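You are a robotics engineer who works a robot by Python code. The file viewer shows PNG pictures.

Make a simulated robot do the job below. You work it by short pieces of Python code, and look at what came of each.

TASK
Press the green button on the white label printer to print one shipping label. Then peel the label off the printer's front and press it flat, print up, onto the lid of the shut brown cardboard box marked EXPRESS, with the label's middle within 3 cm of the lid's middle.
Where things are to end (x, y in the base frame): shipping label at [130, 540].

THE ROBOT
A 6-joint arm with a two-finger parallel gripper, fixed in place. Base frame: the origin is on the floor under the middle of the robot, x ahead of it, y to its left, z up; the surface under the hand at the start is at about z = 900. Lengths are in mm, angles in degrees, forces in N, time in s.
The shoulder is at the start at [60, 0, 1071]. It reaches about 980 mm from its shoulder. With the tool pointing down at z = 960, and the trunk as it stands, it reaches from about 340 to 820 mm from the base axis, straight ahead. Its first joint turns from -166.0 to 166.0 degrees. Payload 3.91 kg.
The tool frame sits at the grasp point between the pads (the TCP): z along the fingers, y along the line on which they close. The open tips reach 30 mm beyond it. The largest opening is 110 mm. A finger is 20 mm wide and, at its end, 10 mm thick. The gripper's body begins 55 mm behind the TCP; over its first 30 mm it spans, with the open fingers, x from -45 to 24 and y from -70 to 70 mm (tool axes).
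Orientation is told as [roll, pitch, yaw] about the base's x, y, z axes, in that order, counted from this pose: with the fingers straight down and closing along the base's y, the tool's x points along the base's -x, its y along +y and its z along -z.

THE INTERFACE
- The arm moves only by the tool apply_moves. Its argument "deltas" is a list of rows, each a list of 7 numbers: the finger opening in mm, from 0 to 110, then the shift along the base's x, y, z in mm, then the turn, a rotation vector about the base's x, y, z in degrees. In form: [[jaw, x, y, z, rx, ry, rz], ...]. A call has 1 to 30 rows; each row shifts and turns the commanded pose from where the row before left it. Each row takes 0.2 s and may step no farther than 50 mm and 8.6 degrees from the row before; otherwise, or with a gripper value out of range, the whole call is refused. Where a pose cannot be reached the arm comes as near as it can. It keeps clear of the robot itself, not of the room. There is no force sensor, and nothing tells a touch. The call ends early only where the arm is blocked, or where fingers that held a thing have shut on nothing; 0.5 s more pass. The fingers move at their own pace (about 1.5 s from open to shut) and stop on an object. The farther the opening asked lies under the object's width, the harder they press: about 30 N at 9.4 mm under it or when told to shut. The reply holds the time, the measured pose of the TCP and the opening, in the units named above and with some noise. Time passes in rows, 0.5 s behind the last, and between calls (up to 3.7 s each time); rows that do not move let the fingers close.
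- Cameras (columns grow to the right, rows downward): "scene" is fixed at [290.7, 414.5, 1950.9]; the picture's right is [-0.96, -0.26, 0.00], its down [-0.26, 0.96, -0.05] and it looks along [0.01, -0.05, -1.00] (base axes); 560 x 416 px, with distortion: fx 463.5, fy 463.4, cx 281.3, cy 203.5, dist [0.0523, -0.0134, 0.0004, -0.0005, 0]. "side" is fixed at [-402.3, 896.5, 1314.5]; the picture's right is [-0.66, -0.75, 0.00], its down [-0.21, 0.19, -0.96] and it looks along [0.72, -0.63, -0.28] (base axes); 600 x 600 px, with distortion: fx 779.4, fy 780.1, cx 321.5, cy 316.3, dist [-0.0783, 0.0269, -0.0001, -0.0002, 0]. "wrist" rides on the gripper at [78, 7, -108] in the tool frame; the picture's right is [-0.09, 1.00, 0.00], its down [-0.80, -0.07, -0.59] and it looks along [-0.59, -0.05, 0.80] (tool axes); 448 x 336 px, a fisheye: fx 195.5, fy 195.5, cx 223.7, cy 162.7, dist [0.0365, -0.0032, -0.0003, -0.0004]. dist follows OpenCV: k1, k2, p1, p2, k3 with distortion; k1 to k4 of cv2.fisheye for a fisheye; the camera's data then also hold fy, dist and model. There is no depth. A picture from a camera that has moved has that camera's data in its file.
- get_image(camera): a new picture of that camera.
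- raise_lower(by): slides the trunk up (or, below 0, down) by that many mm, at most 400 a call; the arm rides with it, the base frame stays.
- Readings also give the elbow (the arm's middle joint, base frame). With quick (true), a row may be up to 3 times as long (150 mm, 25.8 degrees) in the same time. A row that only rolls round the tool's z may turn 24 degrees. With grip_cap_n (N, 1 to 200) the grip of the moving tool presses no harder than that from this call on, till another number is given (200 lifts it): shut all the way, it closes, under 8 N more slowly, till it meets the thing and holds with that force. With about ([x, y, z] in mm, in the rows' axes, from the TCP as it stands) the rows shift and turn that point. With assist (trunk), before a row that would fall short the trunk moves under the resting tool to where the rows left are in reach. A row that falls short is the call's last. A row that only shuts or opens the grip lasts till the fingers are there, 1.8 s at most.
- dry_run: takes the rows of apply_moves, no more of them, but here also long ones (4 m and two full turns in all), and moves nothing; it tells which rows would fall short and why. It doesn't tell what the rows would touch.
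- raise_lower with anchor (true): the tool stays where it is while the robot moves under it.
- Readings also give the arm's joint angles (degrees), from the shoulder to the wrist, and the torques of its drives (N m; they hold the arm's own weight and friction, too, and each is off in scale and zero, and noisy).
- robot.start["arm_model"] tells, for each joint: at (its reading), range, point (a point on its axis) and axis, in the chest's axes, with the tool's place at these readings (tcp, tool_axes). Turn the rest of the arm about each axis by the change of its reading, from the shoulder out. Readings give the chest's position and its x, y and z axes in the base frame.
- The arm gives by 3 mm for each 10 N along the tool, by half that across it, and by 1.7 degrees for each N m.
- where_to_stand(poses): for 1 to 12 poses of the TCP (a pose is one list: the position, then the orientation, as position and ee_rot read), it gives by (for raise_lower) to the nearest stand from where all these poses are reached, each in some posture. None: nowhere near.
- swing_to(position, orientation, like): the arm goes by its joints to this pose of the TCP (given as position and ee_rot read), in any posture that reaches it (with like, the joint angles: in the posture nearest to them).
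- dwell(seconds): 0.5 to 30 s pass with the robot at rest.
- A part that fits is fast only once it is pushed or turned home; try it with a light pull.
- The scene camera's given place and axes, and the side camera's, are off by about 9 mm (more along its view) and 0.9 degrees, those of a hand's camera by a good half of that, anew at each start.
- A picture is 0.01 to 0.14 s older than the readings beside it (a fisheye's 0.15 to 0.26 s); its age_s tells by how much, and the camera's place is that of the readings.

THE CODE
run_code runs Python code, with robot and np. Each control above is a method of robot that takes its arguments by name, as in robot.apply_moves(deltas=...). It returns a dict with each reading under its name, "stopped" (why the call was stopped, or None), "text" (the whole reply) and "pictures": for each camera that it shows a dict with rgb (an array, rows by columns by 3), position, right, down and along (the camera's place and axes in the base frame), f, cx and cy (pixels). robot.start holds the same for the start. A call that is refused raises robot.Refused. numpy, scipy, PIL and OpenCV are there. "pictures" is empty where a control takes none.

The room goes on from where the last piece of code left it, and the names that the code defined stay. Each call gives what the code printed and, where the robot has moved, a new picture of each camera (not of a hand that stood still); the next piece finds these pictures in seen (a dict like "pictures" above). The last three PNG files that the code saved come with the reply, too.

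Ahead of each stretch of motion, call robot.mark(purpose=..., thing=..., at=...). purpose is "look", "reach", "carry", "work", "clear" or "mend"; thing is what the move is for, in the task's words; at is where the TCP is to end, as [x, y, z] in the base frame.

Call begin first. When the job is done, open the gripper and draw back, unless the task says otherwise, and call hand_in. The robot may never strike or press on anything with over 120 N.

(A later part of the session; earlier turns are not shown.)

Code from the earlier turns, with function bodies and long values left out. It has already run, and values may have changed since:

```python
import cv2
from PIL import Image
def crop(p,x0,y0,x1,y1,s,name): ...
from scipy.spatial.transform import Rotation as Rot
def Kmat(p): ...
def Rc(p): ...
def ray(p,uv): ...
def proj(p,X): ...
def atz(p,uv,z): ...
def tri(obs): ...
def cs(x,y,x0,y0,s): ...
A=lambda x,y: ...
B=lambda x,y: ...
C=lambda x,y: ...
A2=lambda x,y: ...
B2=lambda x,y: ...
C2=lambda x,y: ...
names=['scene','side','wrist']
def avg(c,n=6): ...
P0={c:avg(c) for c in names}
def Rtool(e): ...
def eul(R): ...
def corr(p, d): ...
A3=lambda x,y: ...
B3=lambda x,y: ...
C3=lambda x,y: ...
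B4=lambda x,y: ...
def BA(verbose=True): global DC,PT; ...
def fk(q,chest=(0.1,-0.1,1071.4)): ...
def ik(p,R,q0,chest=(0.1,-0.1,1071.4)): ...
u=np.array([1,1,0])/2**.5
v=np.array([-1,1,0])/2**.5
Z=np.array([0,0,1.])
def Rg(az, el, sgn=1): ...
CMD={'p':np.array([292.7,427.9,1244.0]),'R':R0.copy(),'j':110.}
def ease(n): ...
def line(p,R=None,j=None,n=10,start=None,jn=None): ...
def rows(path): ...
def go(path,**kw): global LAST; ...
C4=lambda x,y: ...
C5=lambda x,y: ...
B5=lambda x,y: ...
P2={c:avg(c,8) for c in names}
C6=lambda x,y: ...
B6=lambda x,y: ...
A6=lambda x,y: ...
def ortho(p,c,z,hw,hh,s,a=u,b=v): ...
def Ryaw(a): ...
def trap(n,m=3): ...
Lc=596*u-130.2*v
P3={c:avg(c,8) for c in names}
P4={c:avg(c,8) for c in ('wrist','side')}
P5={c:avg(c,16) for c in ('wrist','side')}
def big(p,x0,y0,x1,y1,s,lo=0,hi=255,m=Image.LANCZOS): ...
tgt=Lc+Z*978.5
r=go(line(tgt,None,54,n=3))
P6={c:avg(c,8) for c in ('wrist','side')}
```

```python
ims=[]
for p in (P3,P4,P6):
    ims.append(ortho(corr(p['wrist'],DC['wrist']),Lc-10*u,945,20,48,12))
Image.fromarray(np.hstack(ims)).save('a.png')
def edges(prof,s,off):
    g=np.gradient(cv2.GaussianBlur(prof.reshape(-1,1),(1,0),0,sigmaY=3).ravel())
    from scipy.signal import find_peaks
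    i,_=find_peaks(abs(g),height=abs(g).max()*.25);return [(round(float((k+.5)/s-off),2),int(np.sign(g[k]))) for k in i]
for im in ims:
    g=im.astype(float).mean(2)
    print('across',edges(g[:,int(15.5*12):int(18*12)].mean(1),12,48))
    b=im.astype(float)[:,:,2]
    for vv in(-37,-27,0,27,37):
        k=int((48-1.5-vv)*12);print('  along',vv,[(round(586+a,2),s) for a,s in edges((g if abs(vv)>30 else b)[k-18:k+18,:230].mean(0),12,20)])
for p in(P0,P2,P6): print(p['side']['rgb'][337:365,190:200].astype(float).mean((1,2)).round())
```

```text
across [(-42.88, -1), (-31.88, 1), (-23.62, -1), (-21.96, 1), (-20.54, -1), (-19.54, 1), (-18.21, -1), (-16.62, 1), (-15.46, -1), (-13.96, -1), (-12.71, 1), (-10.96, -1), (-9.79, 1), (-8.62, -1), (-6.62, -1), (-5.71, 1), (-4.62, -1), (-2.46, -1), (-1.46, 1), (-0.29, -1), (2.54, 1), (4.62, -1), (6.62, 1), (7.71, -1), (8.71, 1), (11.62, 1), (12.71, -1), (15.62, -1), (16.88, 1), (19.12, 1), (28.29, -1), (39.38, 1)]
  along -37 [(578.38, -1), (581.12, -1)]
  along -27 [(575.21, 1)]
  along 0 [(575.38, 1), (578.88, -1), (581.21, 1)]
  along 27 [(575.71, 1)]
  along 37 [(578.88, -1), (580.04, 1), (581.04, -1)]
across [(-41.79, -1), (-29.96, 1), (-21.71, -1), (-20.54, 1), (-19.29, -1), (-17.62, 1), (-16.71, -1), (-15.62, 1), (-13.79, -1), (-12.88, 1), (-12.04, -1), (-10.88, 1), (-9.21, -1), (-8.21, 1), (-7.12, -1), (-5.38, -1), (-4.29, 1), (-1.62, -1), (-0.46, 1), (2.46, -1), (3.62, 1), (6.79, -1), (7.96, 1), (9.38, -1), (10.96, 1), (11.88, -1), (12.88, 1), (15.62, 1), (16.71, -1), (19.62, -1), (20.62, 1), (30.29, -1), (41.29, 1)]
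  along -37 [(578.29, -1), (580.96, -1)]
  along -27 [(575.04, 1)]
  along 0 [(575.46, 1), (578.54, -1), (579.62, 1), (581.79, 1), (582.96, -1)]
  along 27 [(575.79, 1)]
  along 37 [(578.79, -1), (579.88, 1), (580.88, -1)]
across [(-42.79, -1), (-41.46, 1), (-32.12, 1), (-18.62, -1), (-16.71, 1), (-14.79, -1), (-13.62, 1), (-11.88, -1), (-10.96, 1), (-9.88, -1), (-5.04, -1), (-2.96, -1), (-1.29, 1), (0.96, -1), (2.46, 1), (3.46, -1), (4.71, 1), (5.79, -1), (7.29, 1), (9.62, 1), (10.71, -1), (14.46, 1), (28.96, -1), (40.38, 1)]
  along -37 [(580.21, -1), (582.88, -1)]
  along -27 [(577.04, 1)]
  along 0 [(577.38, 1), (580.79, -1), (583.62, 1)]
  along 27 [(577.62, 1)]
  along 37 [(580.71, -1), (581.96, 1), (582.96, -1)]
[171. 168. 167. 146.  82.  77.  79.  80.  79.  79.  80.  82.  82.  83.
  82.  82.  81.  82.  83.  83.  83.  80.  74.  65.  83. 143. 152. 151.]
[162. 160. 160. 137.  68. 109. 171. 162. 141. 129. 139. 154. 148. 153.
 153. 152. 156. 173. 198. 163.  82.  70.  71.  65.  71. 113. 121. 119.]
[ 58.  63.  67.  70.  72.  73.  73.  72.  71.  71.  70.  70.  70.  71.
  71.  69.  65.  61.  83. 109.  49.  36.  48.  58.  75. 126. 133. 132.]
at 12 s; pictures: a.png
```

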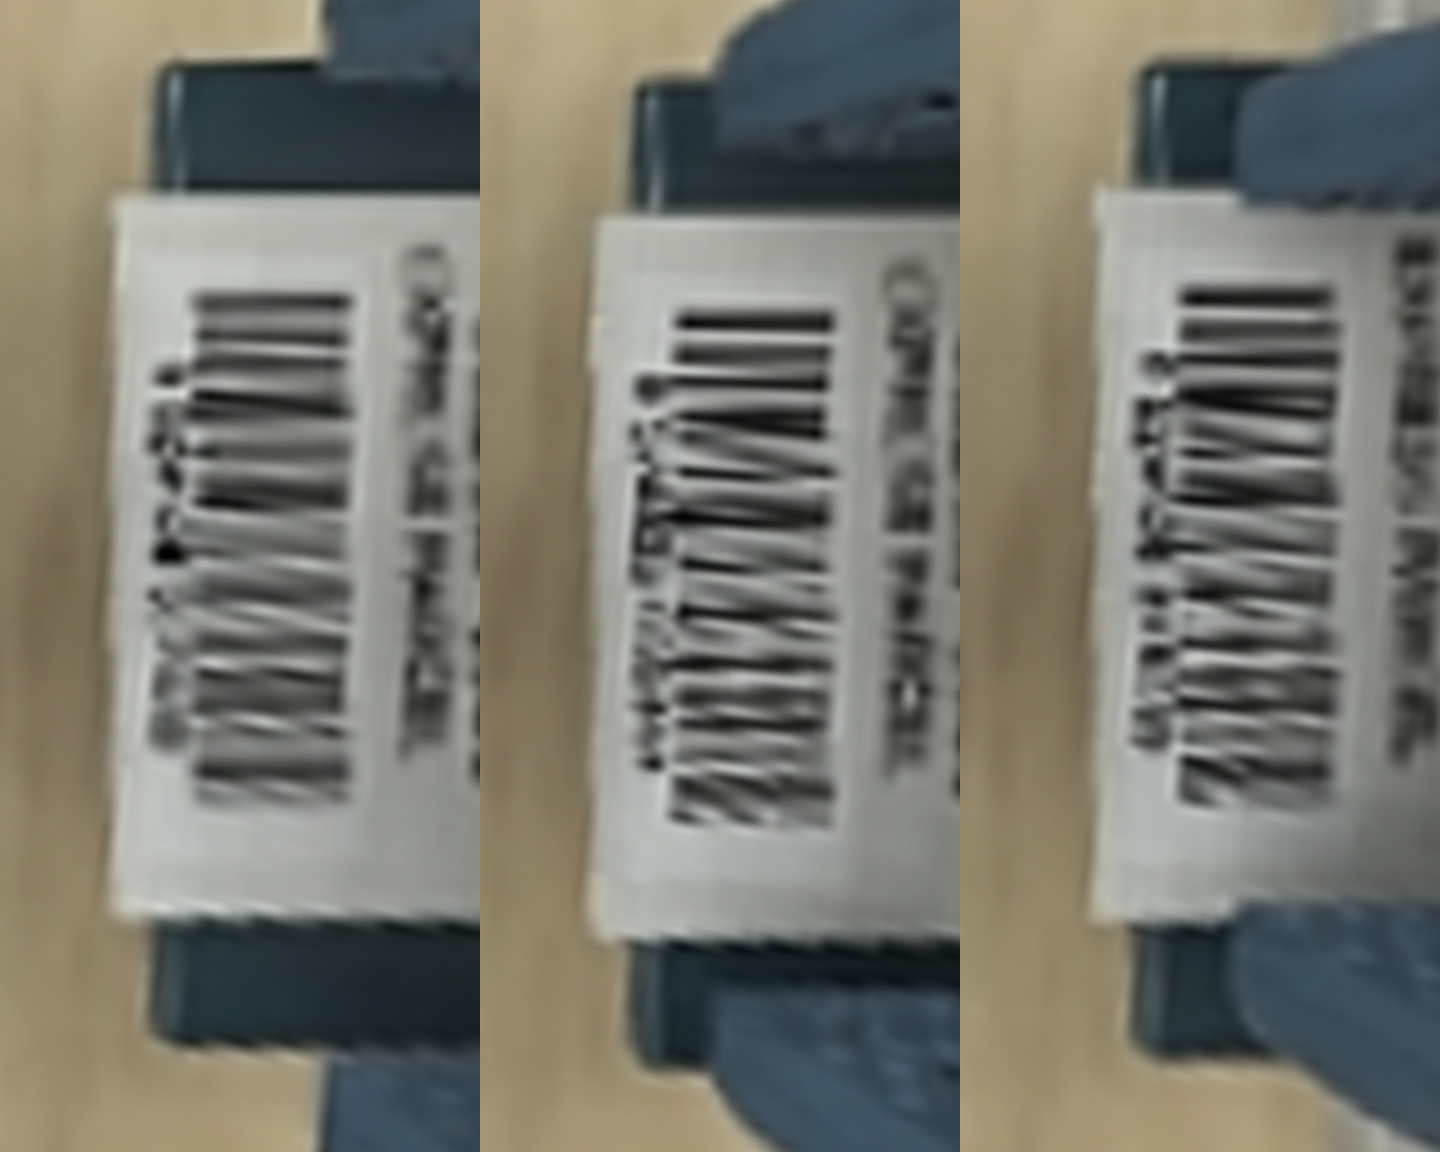

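```python
def UVZ(a,b,z): return a*u+b*v+z*Z
Rl=CMD['R'];vv=-130.6
path=[(UVZ(a,vv,z),Rl,67) for a,z in [(593,979),(586,979),(577,979),(570,978.5),(567.5,977),(567.3,974),(567.8,971.5),(569,971),(569.6,971)]]
robot.mark(purpose='mend',thing='shipping label',at=path[-1][0].tolist())
r=go(path)
P7={c:avg(c,8) for c in ('wrist','side')}; L7=LAST
print(np.array(r['position'])@u,np.array(r['position'])@v)
Image.fromarray(big(P7['wrist'],145,115,295,215,9)).save('a.png')
Image.fromarray(big(P7['side'],170,310,235,372,15)).save('b.png')
```

```text
clock: 14.4
position: [494.7, 310.4, 969.5]
ee_rot: [0.0, -0.1, 45.0]
opening: 67.6
joint angles: [-35.5, 30.4, 0.0, 102.1, 0.0, 47.5, -9.5]
joint torques: [-0.6, -21.08, -0.12, -7.69, -0.1, 0.06, 0.17]
elbow: [251.8, 138.2, 1396.4]
joints allow a turn about the tool's z of: [180.0, -160.0]
trunk travel left (down, up): [-496.0, 114.0]
chest position: [0.2, -0.1, 1071.4]
chest axes: [[1.0, 0.0, -0.0001], [0.0, 1.0, -0.0001], [0.0001, 0.0001, 1.0]]
stopped None cmd [495.12 310.42 971.  ] [ 0.  0. 45.]
569.2916695332893 -130.3197797726807
at 14 s; pictures: scene, wrist, side, a.png, b.png
```

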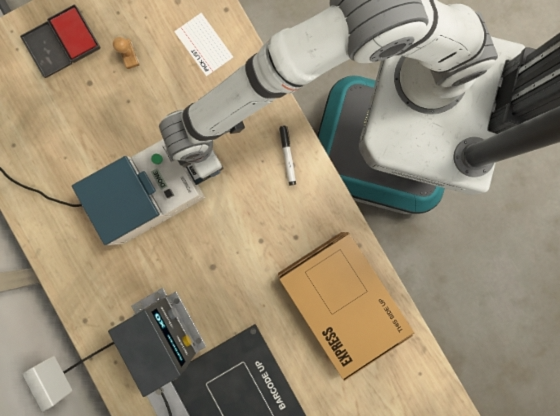

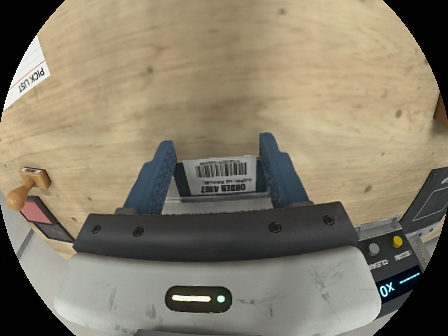

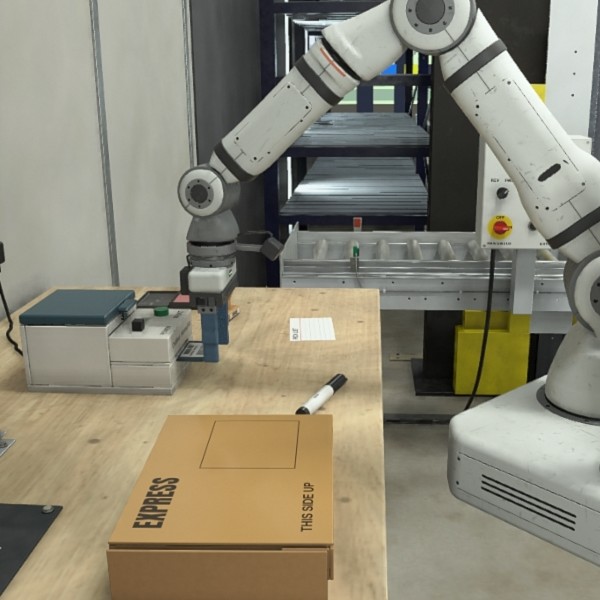

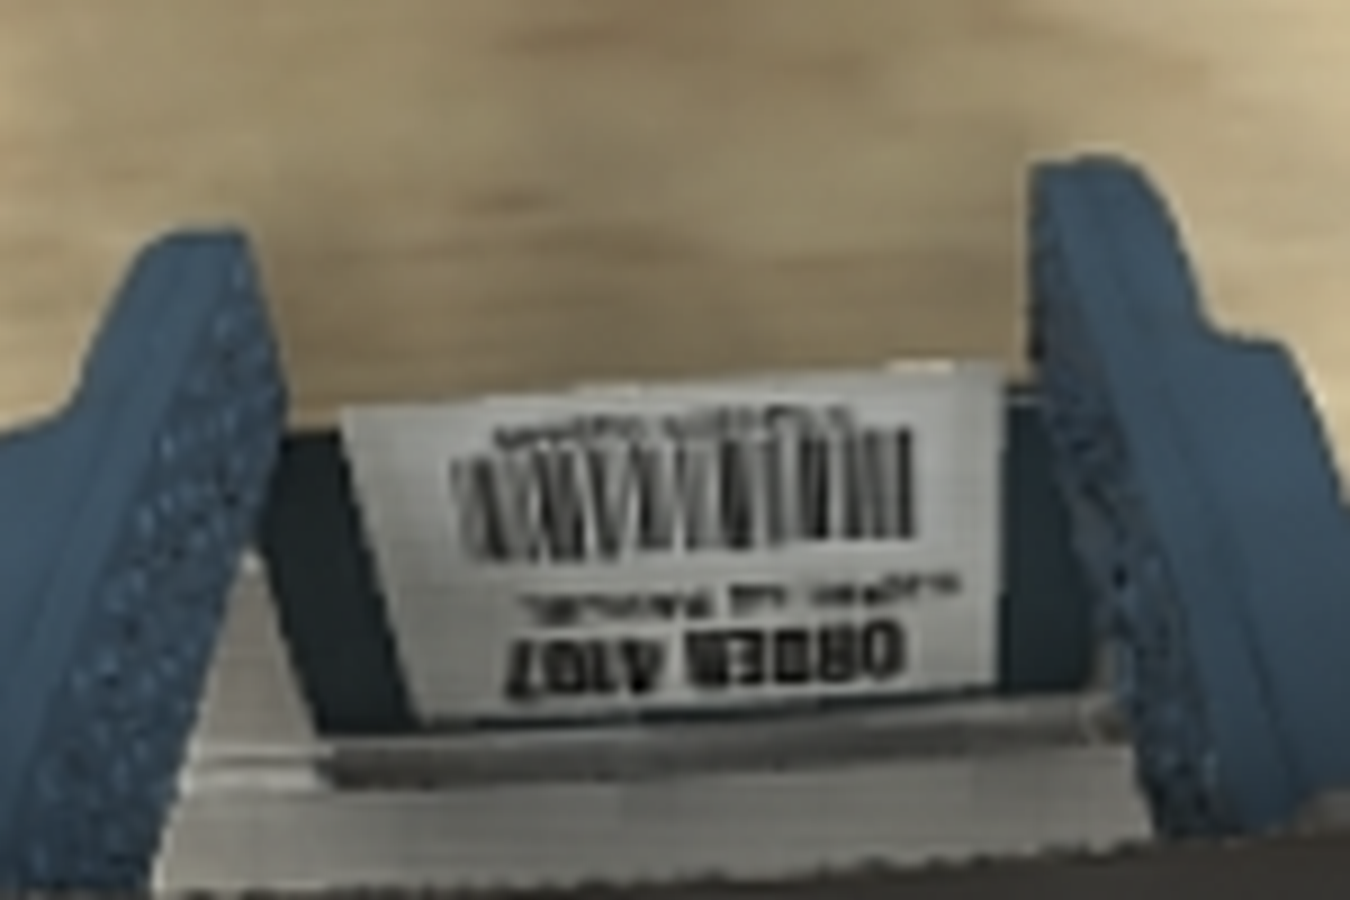

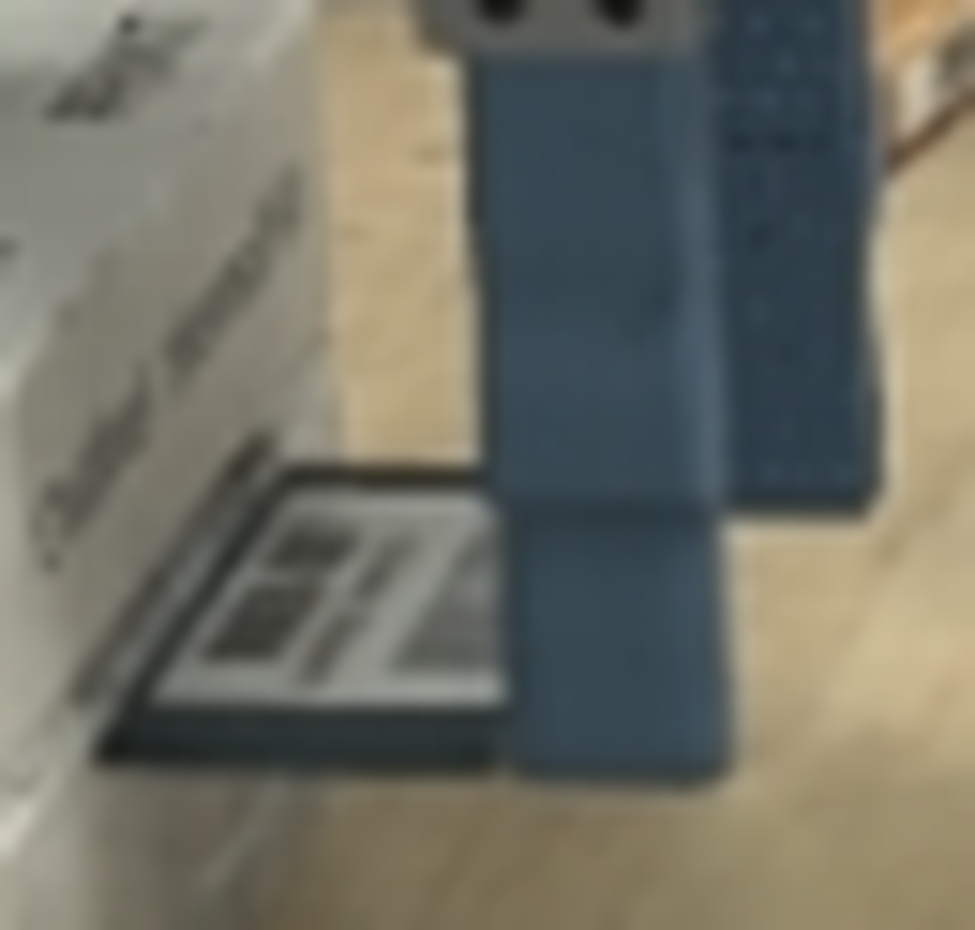

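```python
tgt=UVZ(570.3,-129.8,971.5)
robot.mark(purpose='reach',thing='shipping label',at=tgt.tolist())
r=go([(tgt,Rl,67),(tgt,Rl,52),(tgt,Rl,52),(tgt,Rl,52),(tgt,Rl,52),(tgt,Rl,52)],grip_cap_n=7.5)
P8={c:avg(c,8) for c in ('wrist','side')}; L8=LAST
print(np.array(r['position'])@u,np.array(r['position'])@v)
Image.fromarray(big(P8['wrist'],145,115,295,215,9)).save('a.png')
Image.fromarray(big(P8['side'],170,310,235,372,15)).save('b.png')
```

```text
clock: 16.3
position: [493.6, 311.9, 970.3]
ee_rot: [0.0, 0.0, 45.0]
opening: 59.1
joint angles: [-35.6, 30.5, 0.0, 101.7, 0.0, 48.0, -9.4]
joint torques: [-0.75, -21.27, -0.34, -7.16, 0.05, -0.18, 0.1]
elbow: [250.6, 138.5, 1394.4]
joints allow a turn about the tool's z of: [180.0, -160.0]
trunk travel left (down, up): [-496.0, 114.0]
chest position: [0.2, -0.2, 1071.4]
chest axes: [[1.0, 0.0, -0.0001], [0.0, 1.0, 0.0], [0.0001, 0.0, 1.0]]
stopped None cmd [495.05 311.48 971.5 ] [ 0.  0. 45.]
569.5745122457639 -128.48130214159568
at 16 s; pictures: scene, wrist, side, a.png, b.png
```

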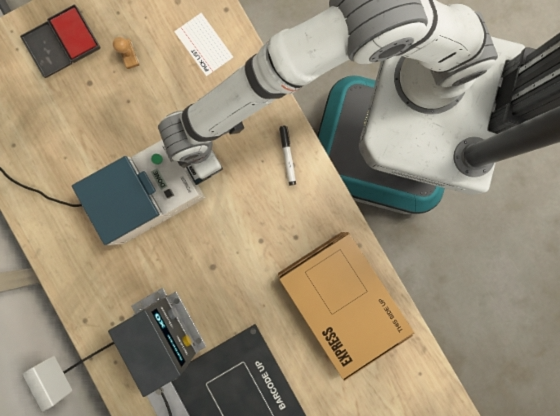

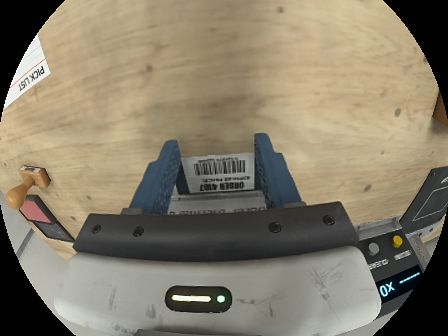

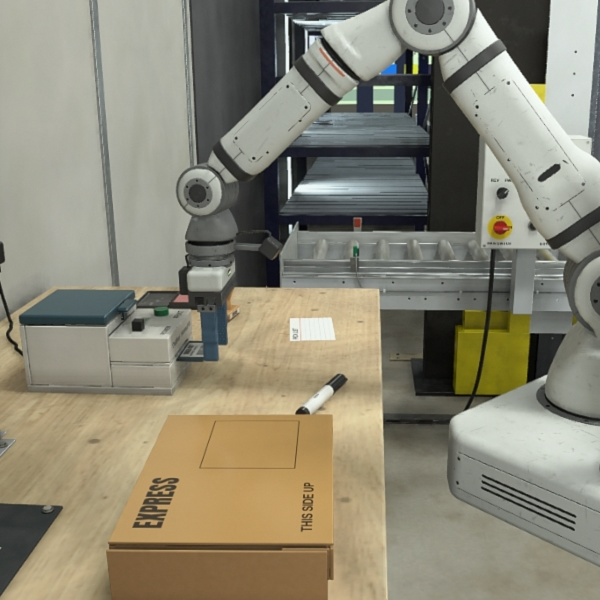

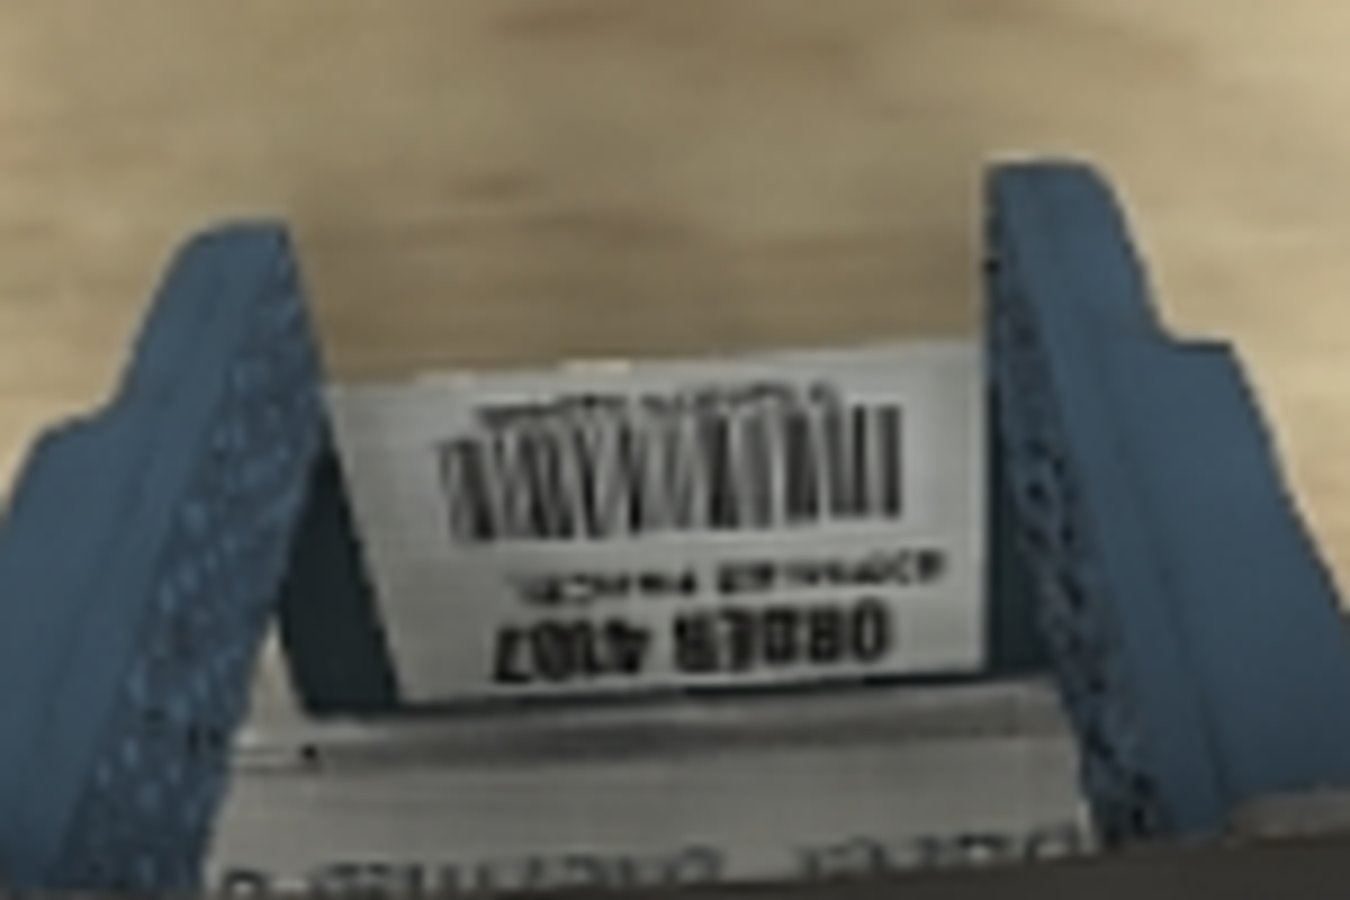

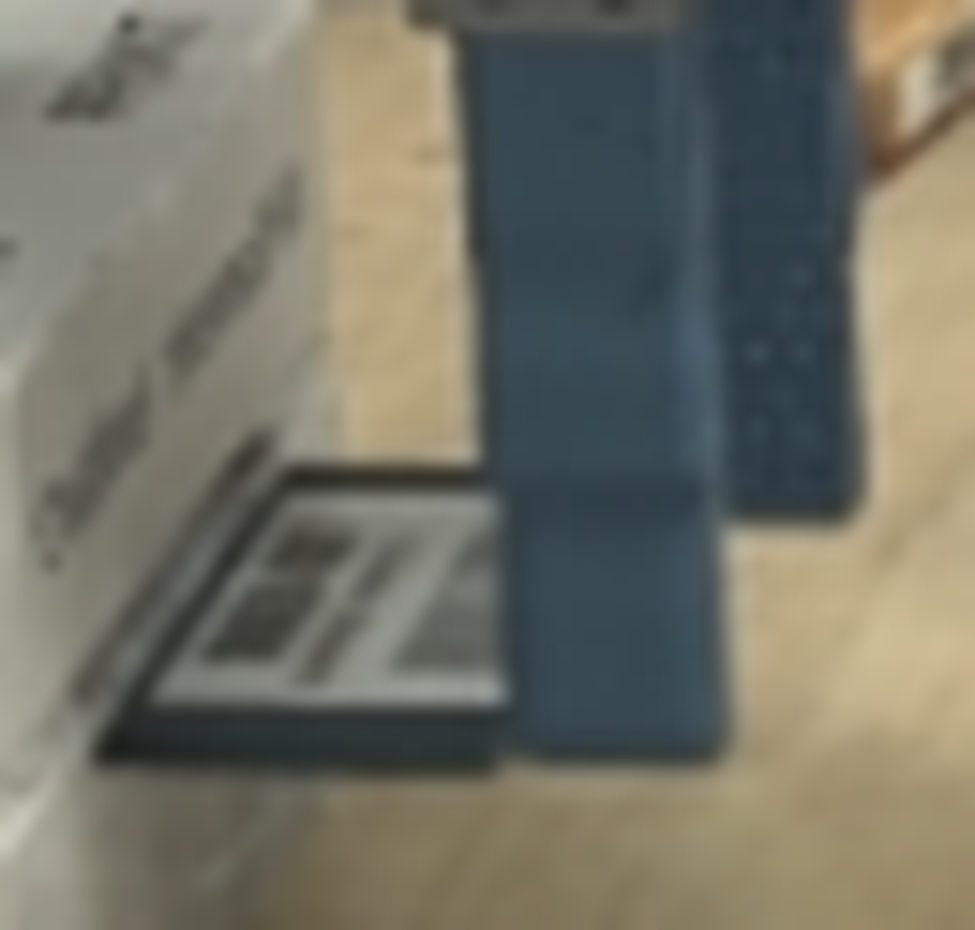

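```python
tgt=UVZ(567.5,-129.8,981)
robot.mark(purpose='work',thing='shipping label',at=tgt.tolist())
r=go(line(tgt,None,52,n=6))
P9={c:avg(c,8) for c in ('wrist','side')}; L9=LAST
print(np.array(r['position'])@u,np.array(r['position'])@v)
Image.fromarray(big(P9['wrist'],145,115,295,215,9)).save('a.png')
Image.fromarray(big(P9['side'],170,310,235,372,15)).save('b.png')
```

```text
clock: 17.7
position: [495.3, 309.1, 980.9]
ee_rot: [0.0, 0.0, 45.0]
opening: 59.1
joint angles: [-35.5, 29.4, 0.0, 101.8, 0.0, 49.0, -9.5]
joint torques: [-0.25, -20.86, -0.32, -7.38, -0.08, 0.1, 0.18]
elbow: [246.1, 131.2, 1399.7]
joints allow a turn about the tool's z of: [180.0, -160.0]
trunk travel left (down, up): [-496.0, 114.0]
chest position: [0.3, -0.1, 1071.4]
chest axes: [[1.0, 0.0, -0.0002], [0.0, 1.0, -0.0001], [0.0002, 0.0001, 1.0]]
stopped None cmd [493.07 309.5  981.  ] [ 0.  0. 45.]
568.7966947864588 -131.6632826569351
at 18 s; pictures: scene, wrist, side, a.png, b.png
```

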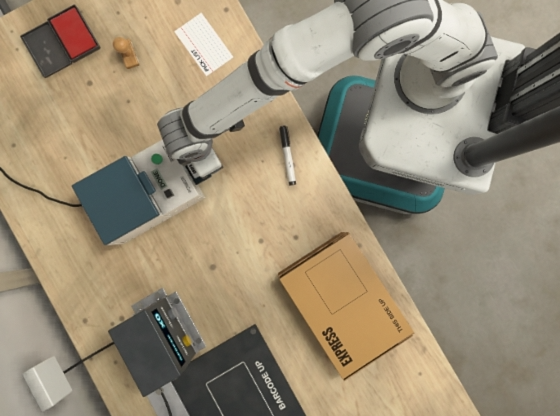

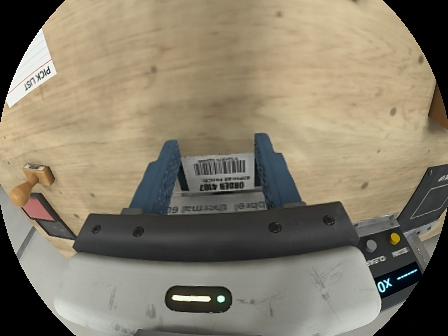

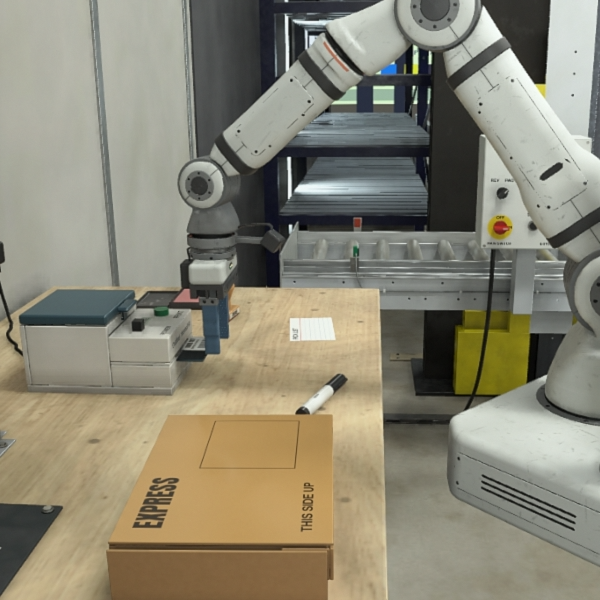

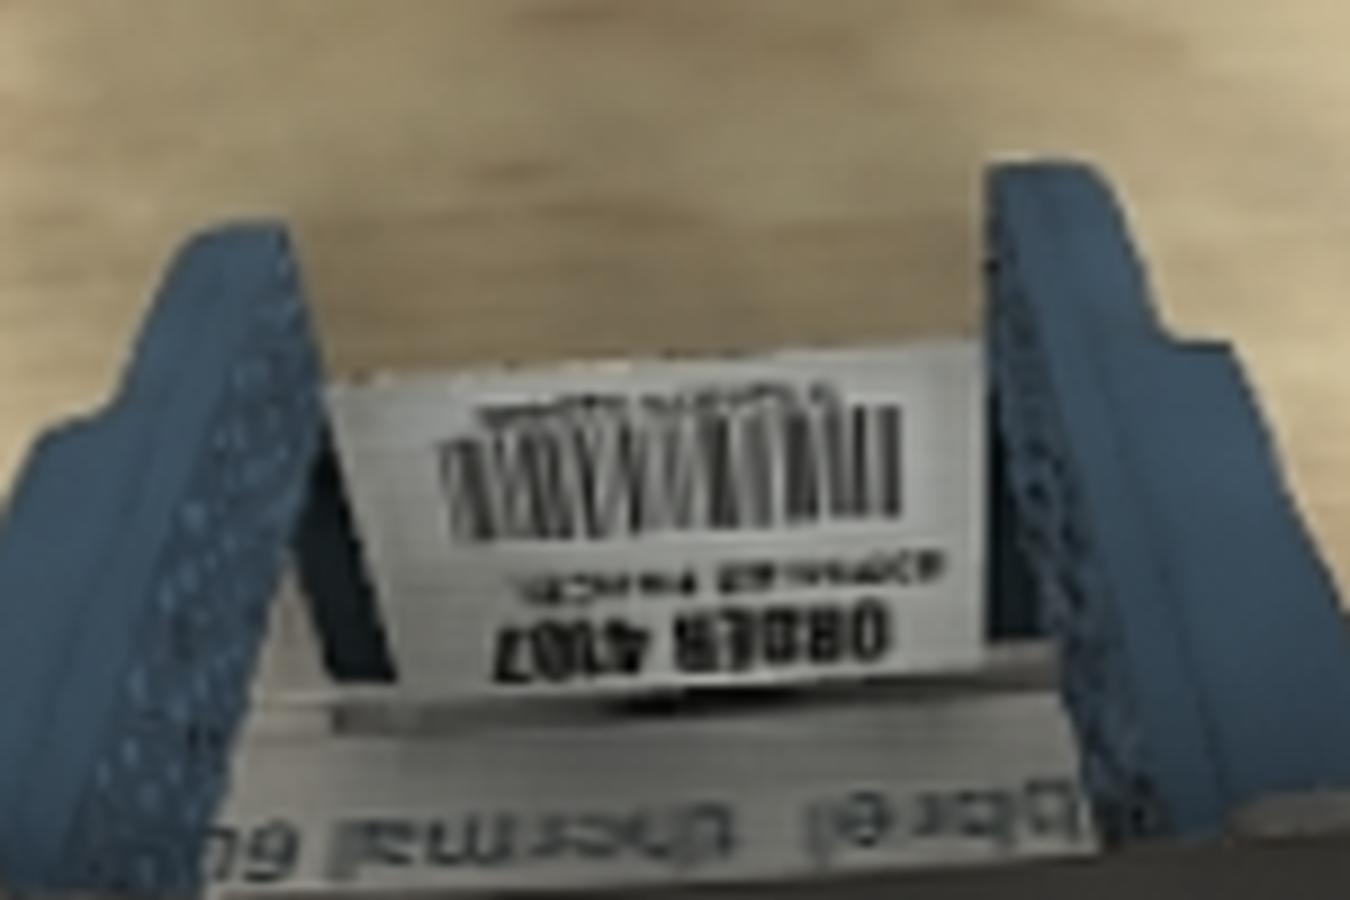

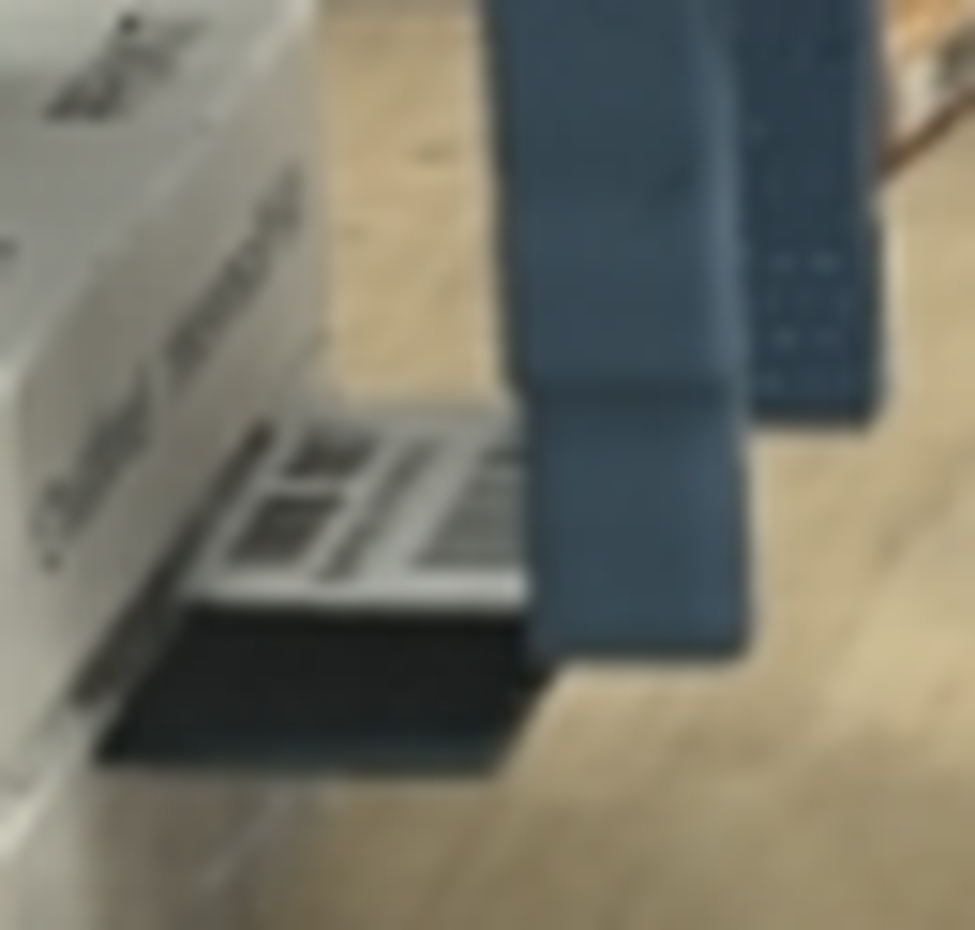

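```python
Bc=np.array([128,537.5,0]);ub=np.array([np.cos(np.radians(48)),np.sin(np.radians(48)),0]);vb=np.cross(Z,ub)
Rp=Rot.from_rotvec(vb*6,degrees=True).as_matrix()@Ryaw(48)
lab=np.array([-26,0,25.])
print('far edge, tip corner',Rp@[-46,0,25],Rp@[-10,0,30])
tgt=Bc-Rp@lab;tgt[2]=1022
def bez(c,s): 
    c=np.array(c,float)
    while len(c)>1: c=c[:-1]*(1-s)+c[1:]*s
    return c[0]
ctl=[CMD['p'],CMD['p']-25*u+85*Z,tgt+[110,-50,50],tgt]
ss=np.linspace(0,1,400);pts=np.array([bez(ctl,s) for s in ss]);al=np.r_[0,np.cumsum(np.linalg.norm(np.diff(pts,axis=0),axis=1))]
w=Rot.from_matrix(Rp@Rl.T).as_rotvec()
path=[(bez(ctl,np.interp(e*al[-1],al,ss)),Rot.from_rotvec(w*e).as_matrix()@Rl,52) for e in ease(20)]
print(np.array([p[0] for p in path]));print(robot.dry_run(deltas=rows(path))['text'])
robot.mark(purpose='carry',thing='shipping label',at=tgt.tolist())
r=go(path)
P10={c:avg(c,8) for c in names}; L10=LAST
Image.fromarray(big(P10['wrist'],145,115,295,215,9)).save('a.png')
Image.fromarray(big(P10['side'],180,410,310,510,8)).save('b.png')
```

```text
far edge, tip corner [ 28.86  32.06 -29.67] [  4.56   5.06 -30.88]
[[ 492.41  308.99  983.74]
 [ 489.44  308.28  991.67]
 [ 481.86  309.53 1003.26]
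 [ 468.35  314.62 1015.62]
 [ 449.55  323.74 1026.72]
 [ 426.57  336.23 1035.91]
 [ 400.38  351.37 1043.11]
 [ 371.81  368.46 1048.37]
 [ 341.67  386.85 1051.79]
 [ 310.72  405.89 1053.46]
 [ 279.75  424.96 1053.5 ]
 [ 249.51  443.45 1052.04]
 [ 220.74  460.8  1049.26]
 [ 194.17  476.49 1045.37]
 [ 170.45  490.08 1040.67]
 [ 150.19  501.25 1035.53]
 [ 133.92  509.8  1030.46]
 [ 122.06  515.71 1026.09]
 [ 114.86  519.12 1023.08]
 [ 112.45  520.23 1022.  ]]
every row is in reach
clock: 22.2
position: [112.5, 519.6, 1020.1]
ee_rot: [0.0, 6.2, 48.0]
opening: 59.1
joint angles: [-82.8, 27.3, 0.0, 98.2, 4.1, 59.4, 32.6]
joint torques: [-0.75, -20.99, -0.42, -7.27, 0.11, 0.0, 0.14]
elbow: [85.3, 214.7, 1406.6]
joints allow a turn about the tool's z of: [140.0, -200.0]
trunk travel left (down, up): [-496.0, 114.0]
chest position: [0.1, -0.2, 1071.4]
chest axes: [[1.0, 0.0, 0.0], [0.0, 1.0, 0.0], [0.0, 0.0, 1.0]]
stopped None cmd [ 112.45  520.23 1022.  ] [ 0.  6. 48.]
at 22 s; pictures: scene, wrist, side, a.png, b.png
```

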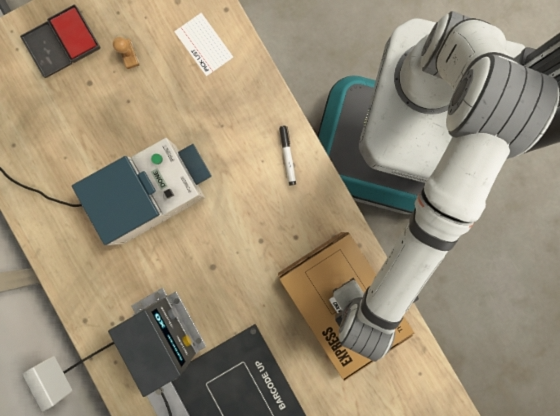

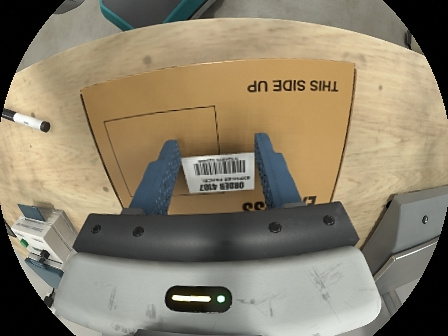

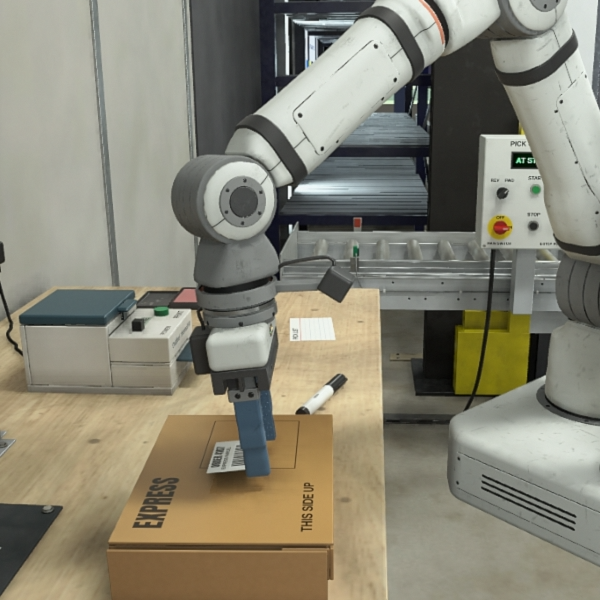

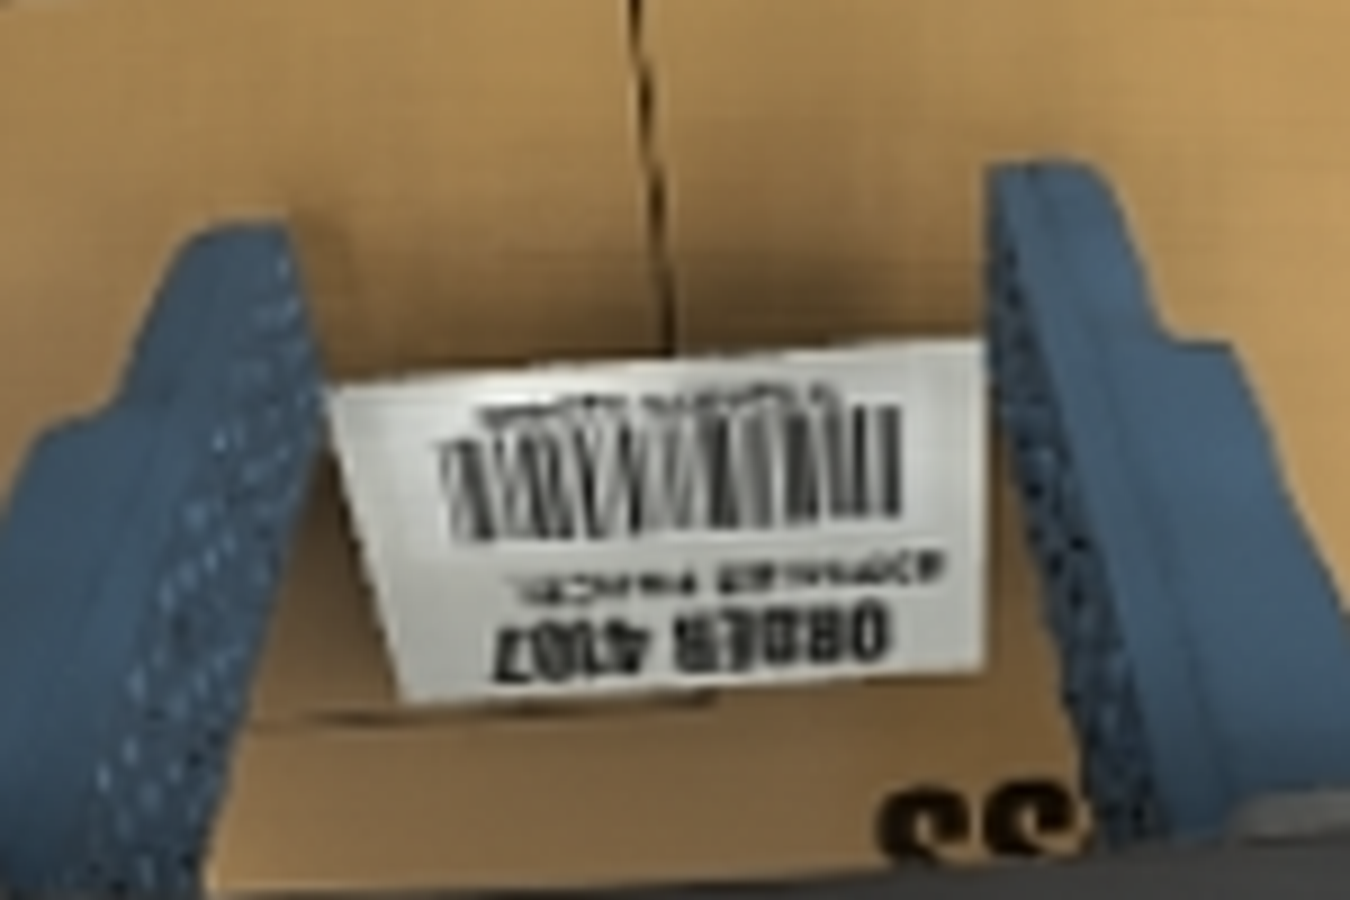

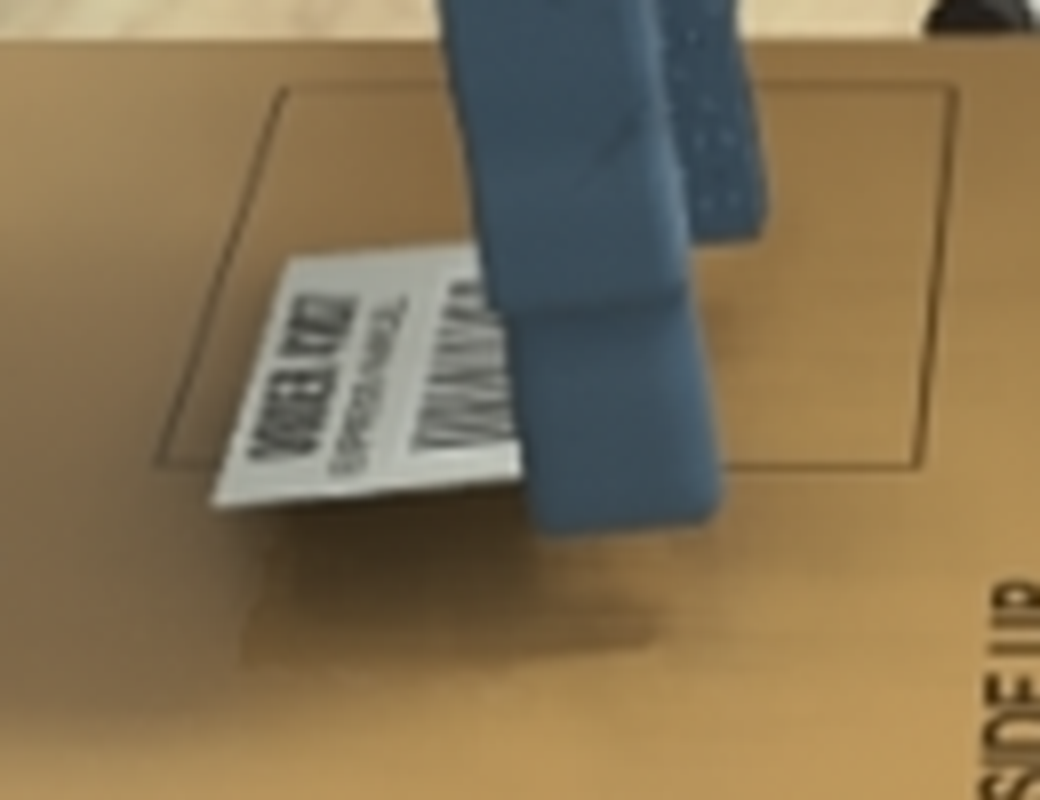

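```python
Q10={n:corr(P10[n],DC[n]) for n in names}
ims=[ortho(Q10['wrist'],Bc,980.5,140,100,4,a=vb,b=-ub),ortho(corr(P2['scene'],DC['scene']),Bc,980.5,140,100,4,a=vb,b=-ub)]
for im in ims:
    cv2.rectangle(im,(int((140-119)*4),int((100-86.3)*4)),(int((140+119)*4),int((100+86.3)*4)),(255,0,0),1);cv2.drawMarker(im,(560,400),(255,0,0))
Image.fromarray(np.vstack(ims)).save('a.png')
C7=lambda x,y:cs(x,y,145,115,9);B7=lambda x,y:cs(x,y,180,410,8)
print('r2',tri([(Q10['wrist'],C7(712,703)),(Q10['side'],B7(155,466))]))
print('label far corners',tri([(Q10['wrist'],C7(986,668)),(Q10['side'],B7(211,506))]),tri([(Q10['wrist'],C7(402,705)),(Q10['side'],B7(289,258))]))
```

```text
r2 (array([149.7, 561.9, 979.8]), [1.1, 1.1])
label far corners (array([120.54, 573.19, 990.76]), [0.9, 0.9]) (array([165.52, 532.38, 990.63]), [0.9, 0.9])
at 22 s; pictures: a.png
```

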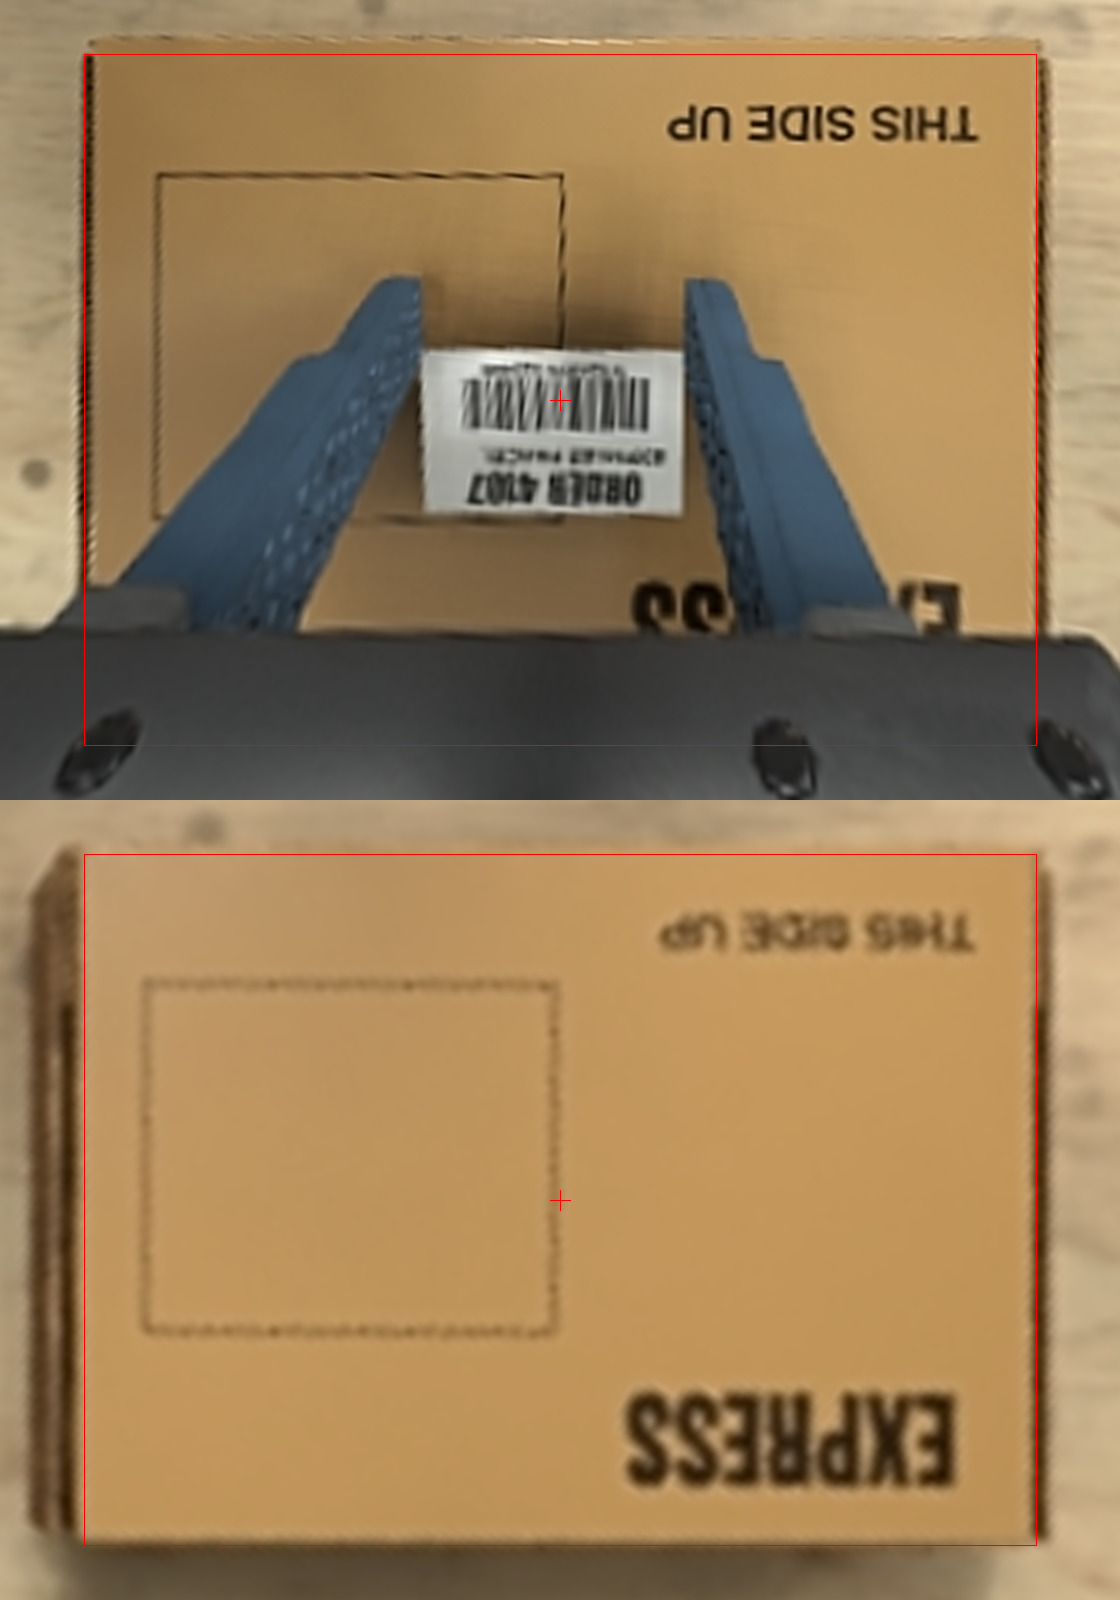

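```python
tgt=CMD['p']-1.5*ub;tgt[2]=1011.6
Rp2=Rot.from_rotvec(vb*7.2,degrees=True).as_matrix()@Ryaw(48)
robot.mark(purpose='carry',thing='shipping label',at=tgt.tolist())
r=go(line(tgt,Rp2,52,n=5))
P11={c:avg(c,4) for c in ('wrist','side')}
Image.fromarray(big(P11['side'],180,410,310,510,8)).save('b.png')
```

```text
clock: 23.5
position: [110.6, 518.5, 1010.6]
ee_rot: [0.3, 7.3, 48.0]
opening: 59.1
joint angles: [-82.7, 28.2, 0.0, 98.5, 5.0, 59.1, 32.0]
joint torques: [-0.92, -21.01, -0.16, -7.27, -0.04, 0.07, 0.15]
elbow: [87.5, 218.0, 1405.1]
joints allow a turn about the tool's z of: [140.0, -200.0]
trunk travel left (down, up): [-496.0, 114.0]
chest position: [0.0, -0.1, 1071.4]
chest axes: [[1.0, 0.0, 0.0001], [0.0, 1.0, -0.0001], [-0.0001, 0.0001, 1.0]]
stopped None cmd [ 111.44  519.11 1011.6 ] [ 0.   7.2 48. ]
at 24 s; pictures: scene, wrist, side, b.png
```

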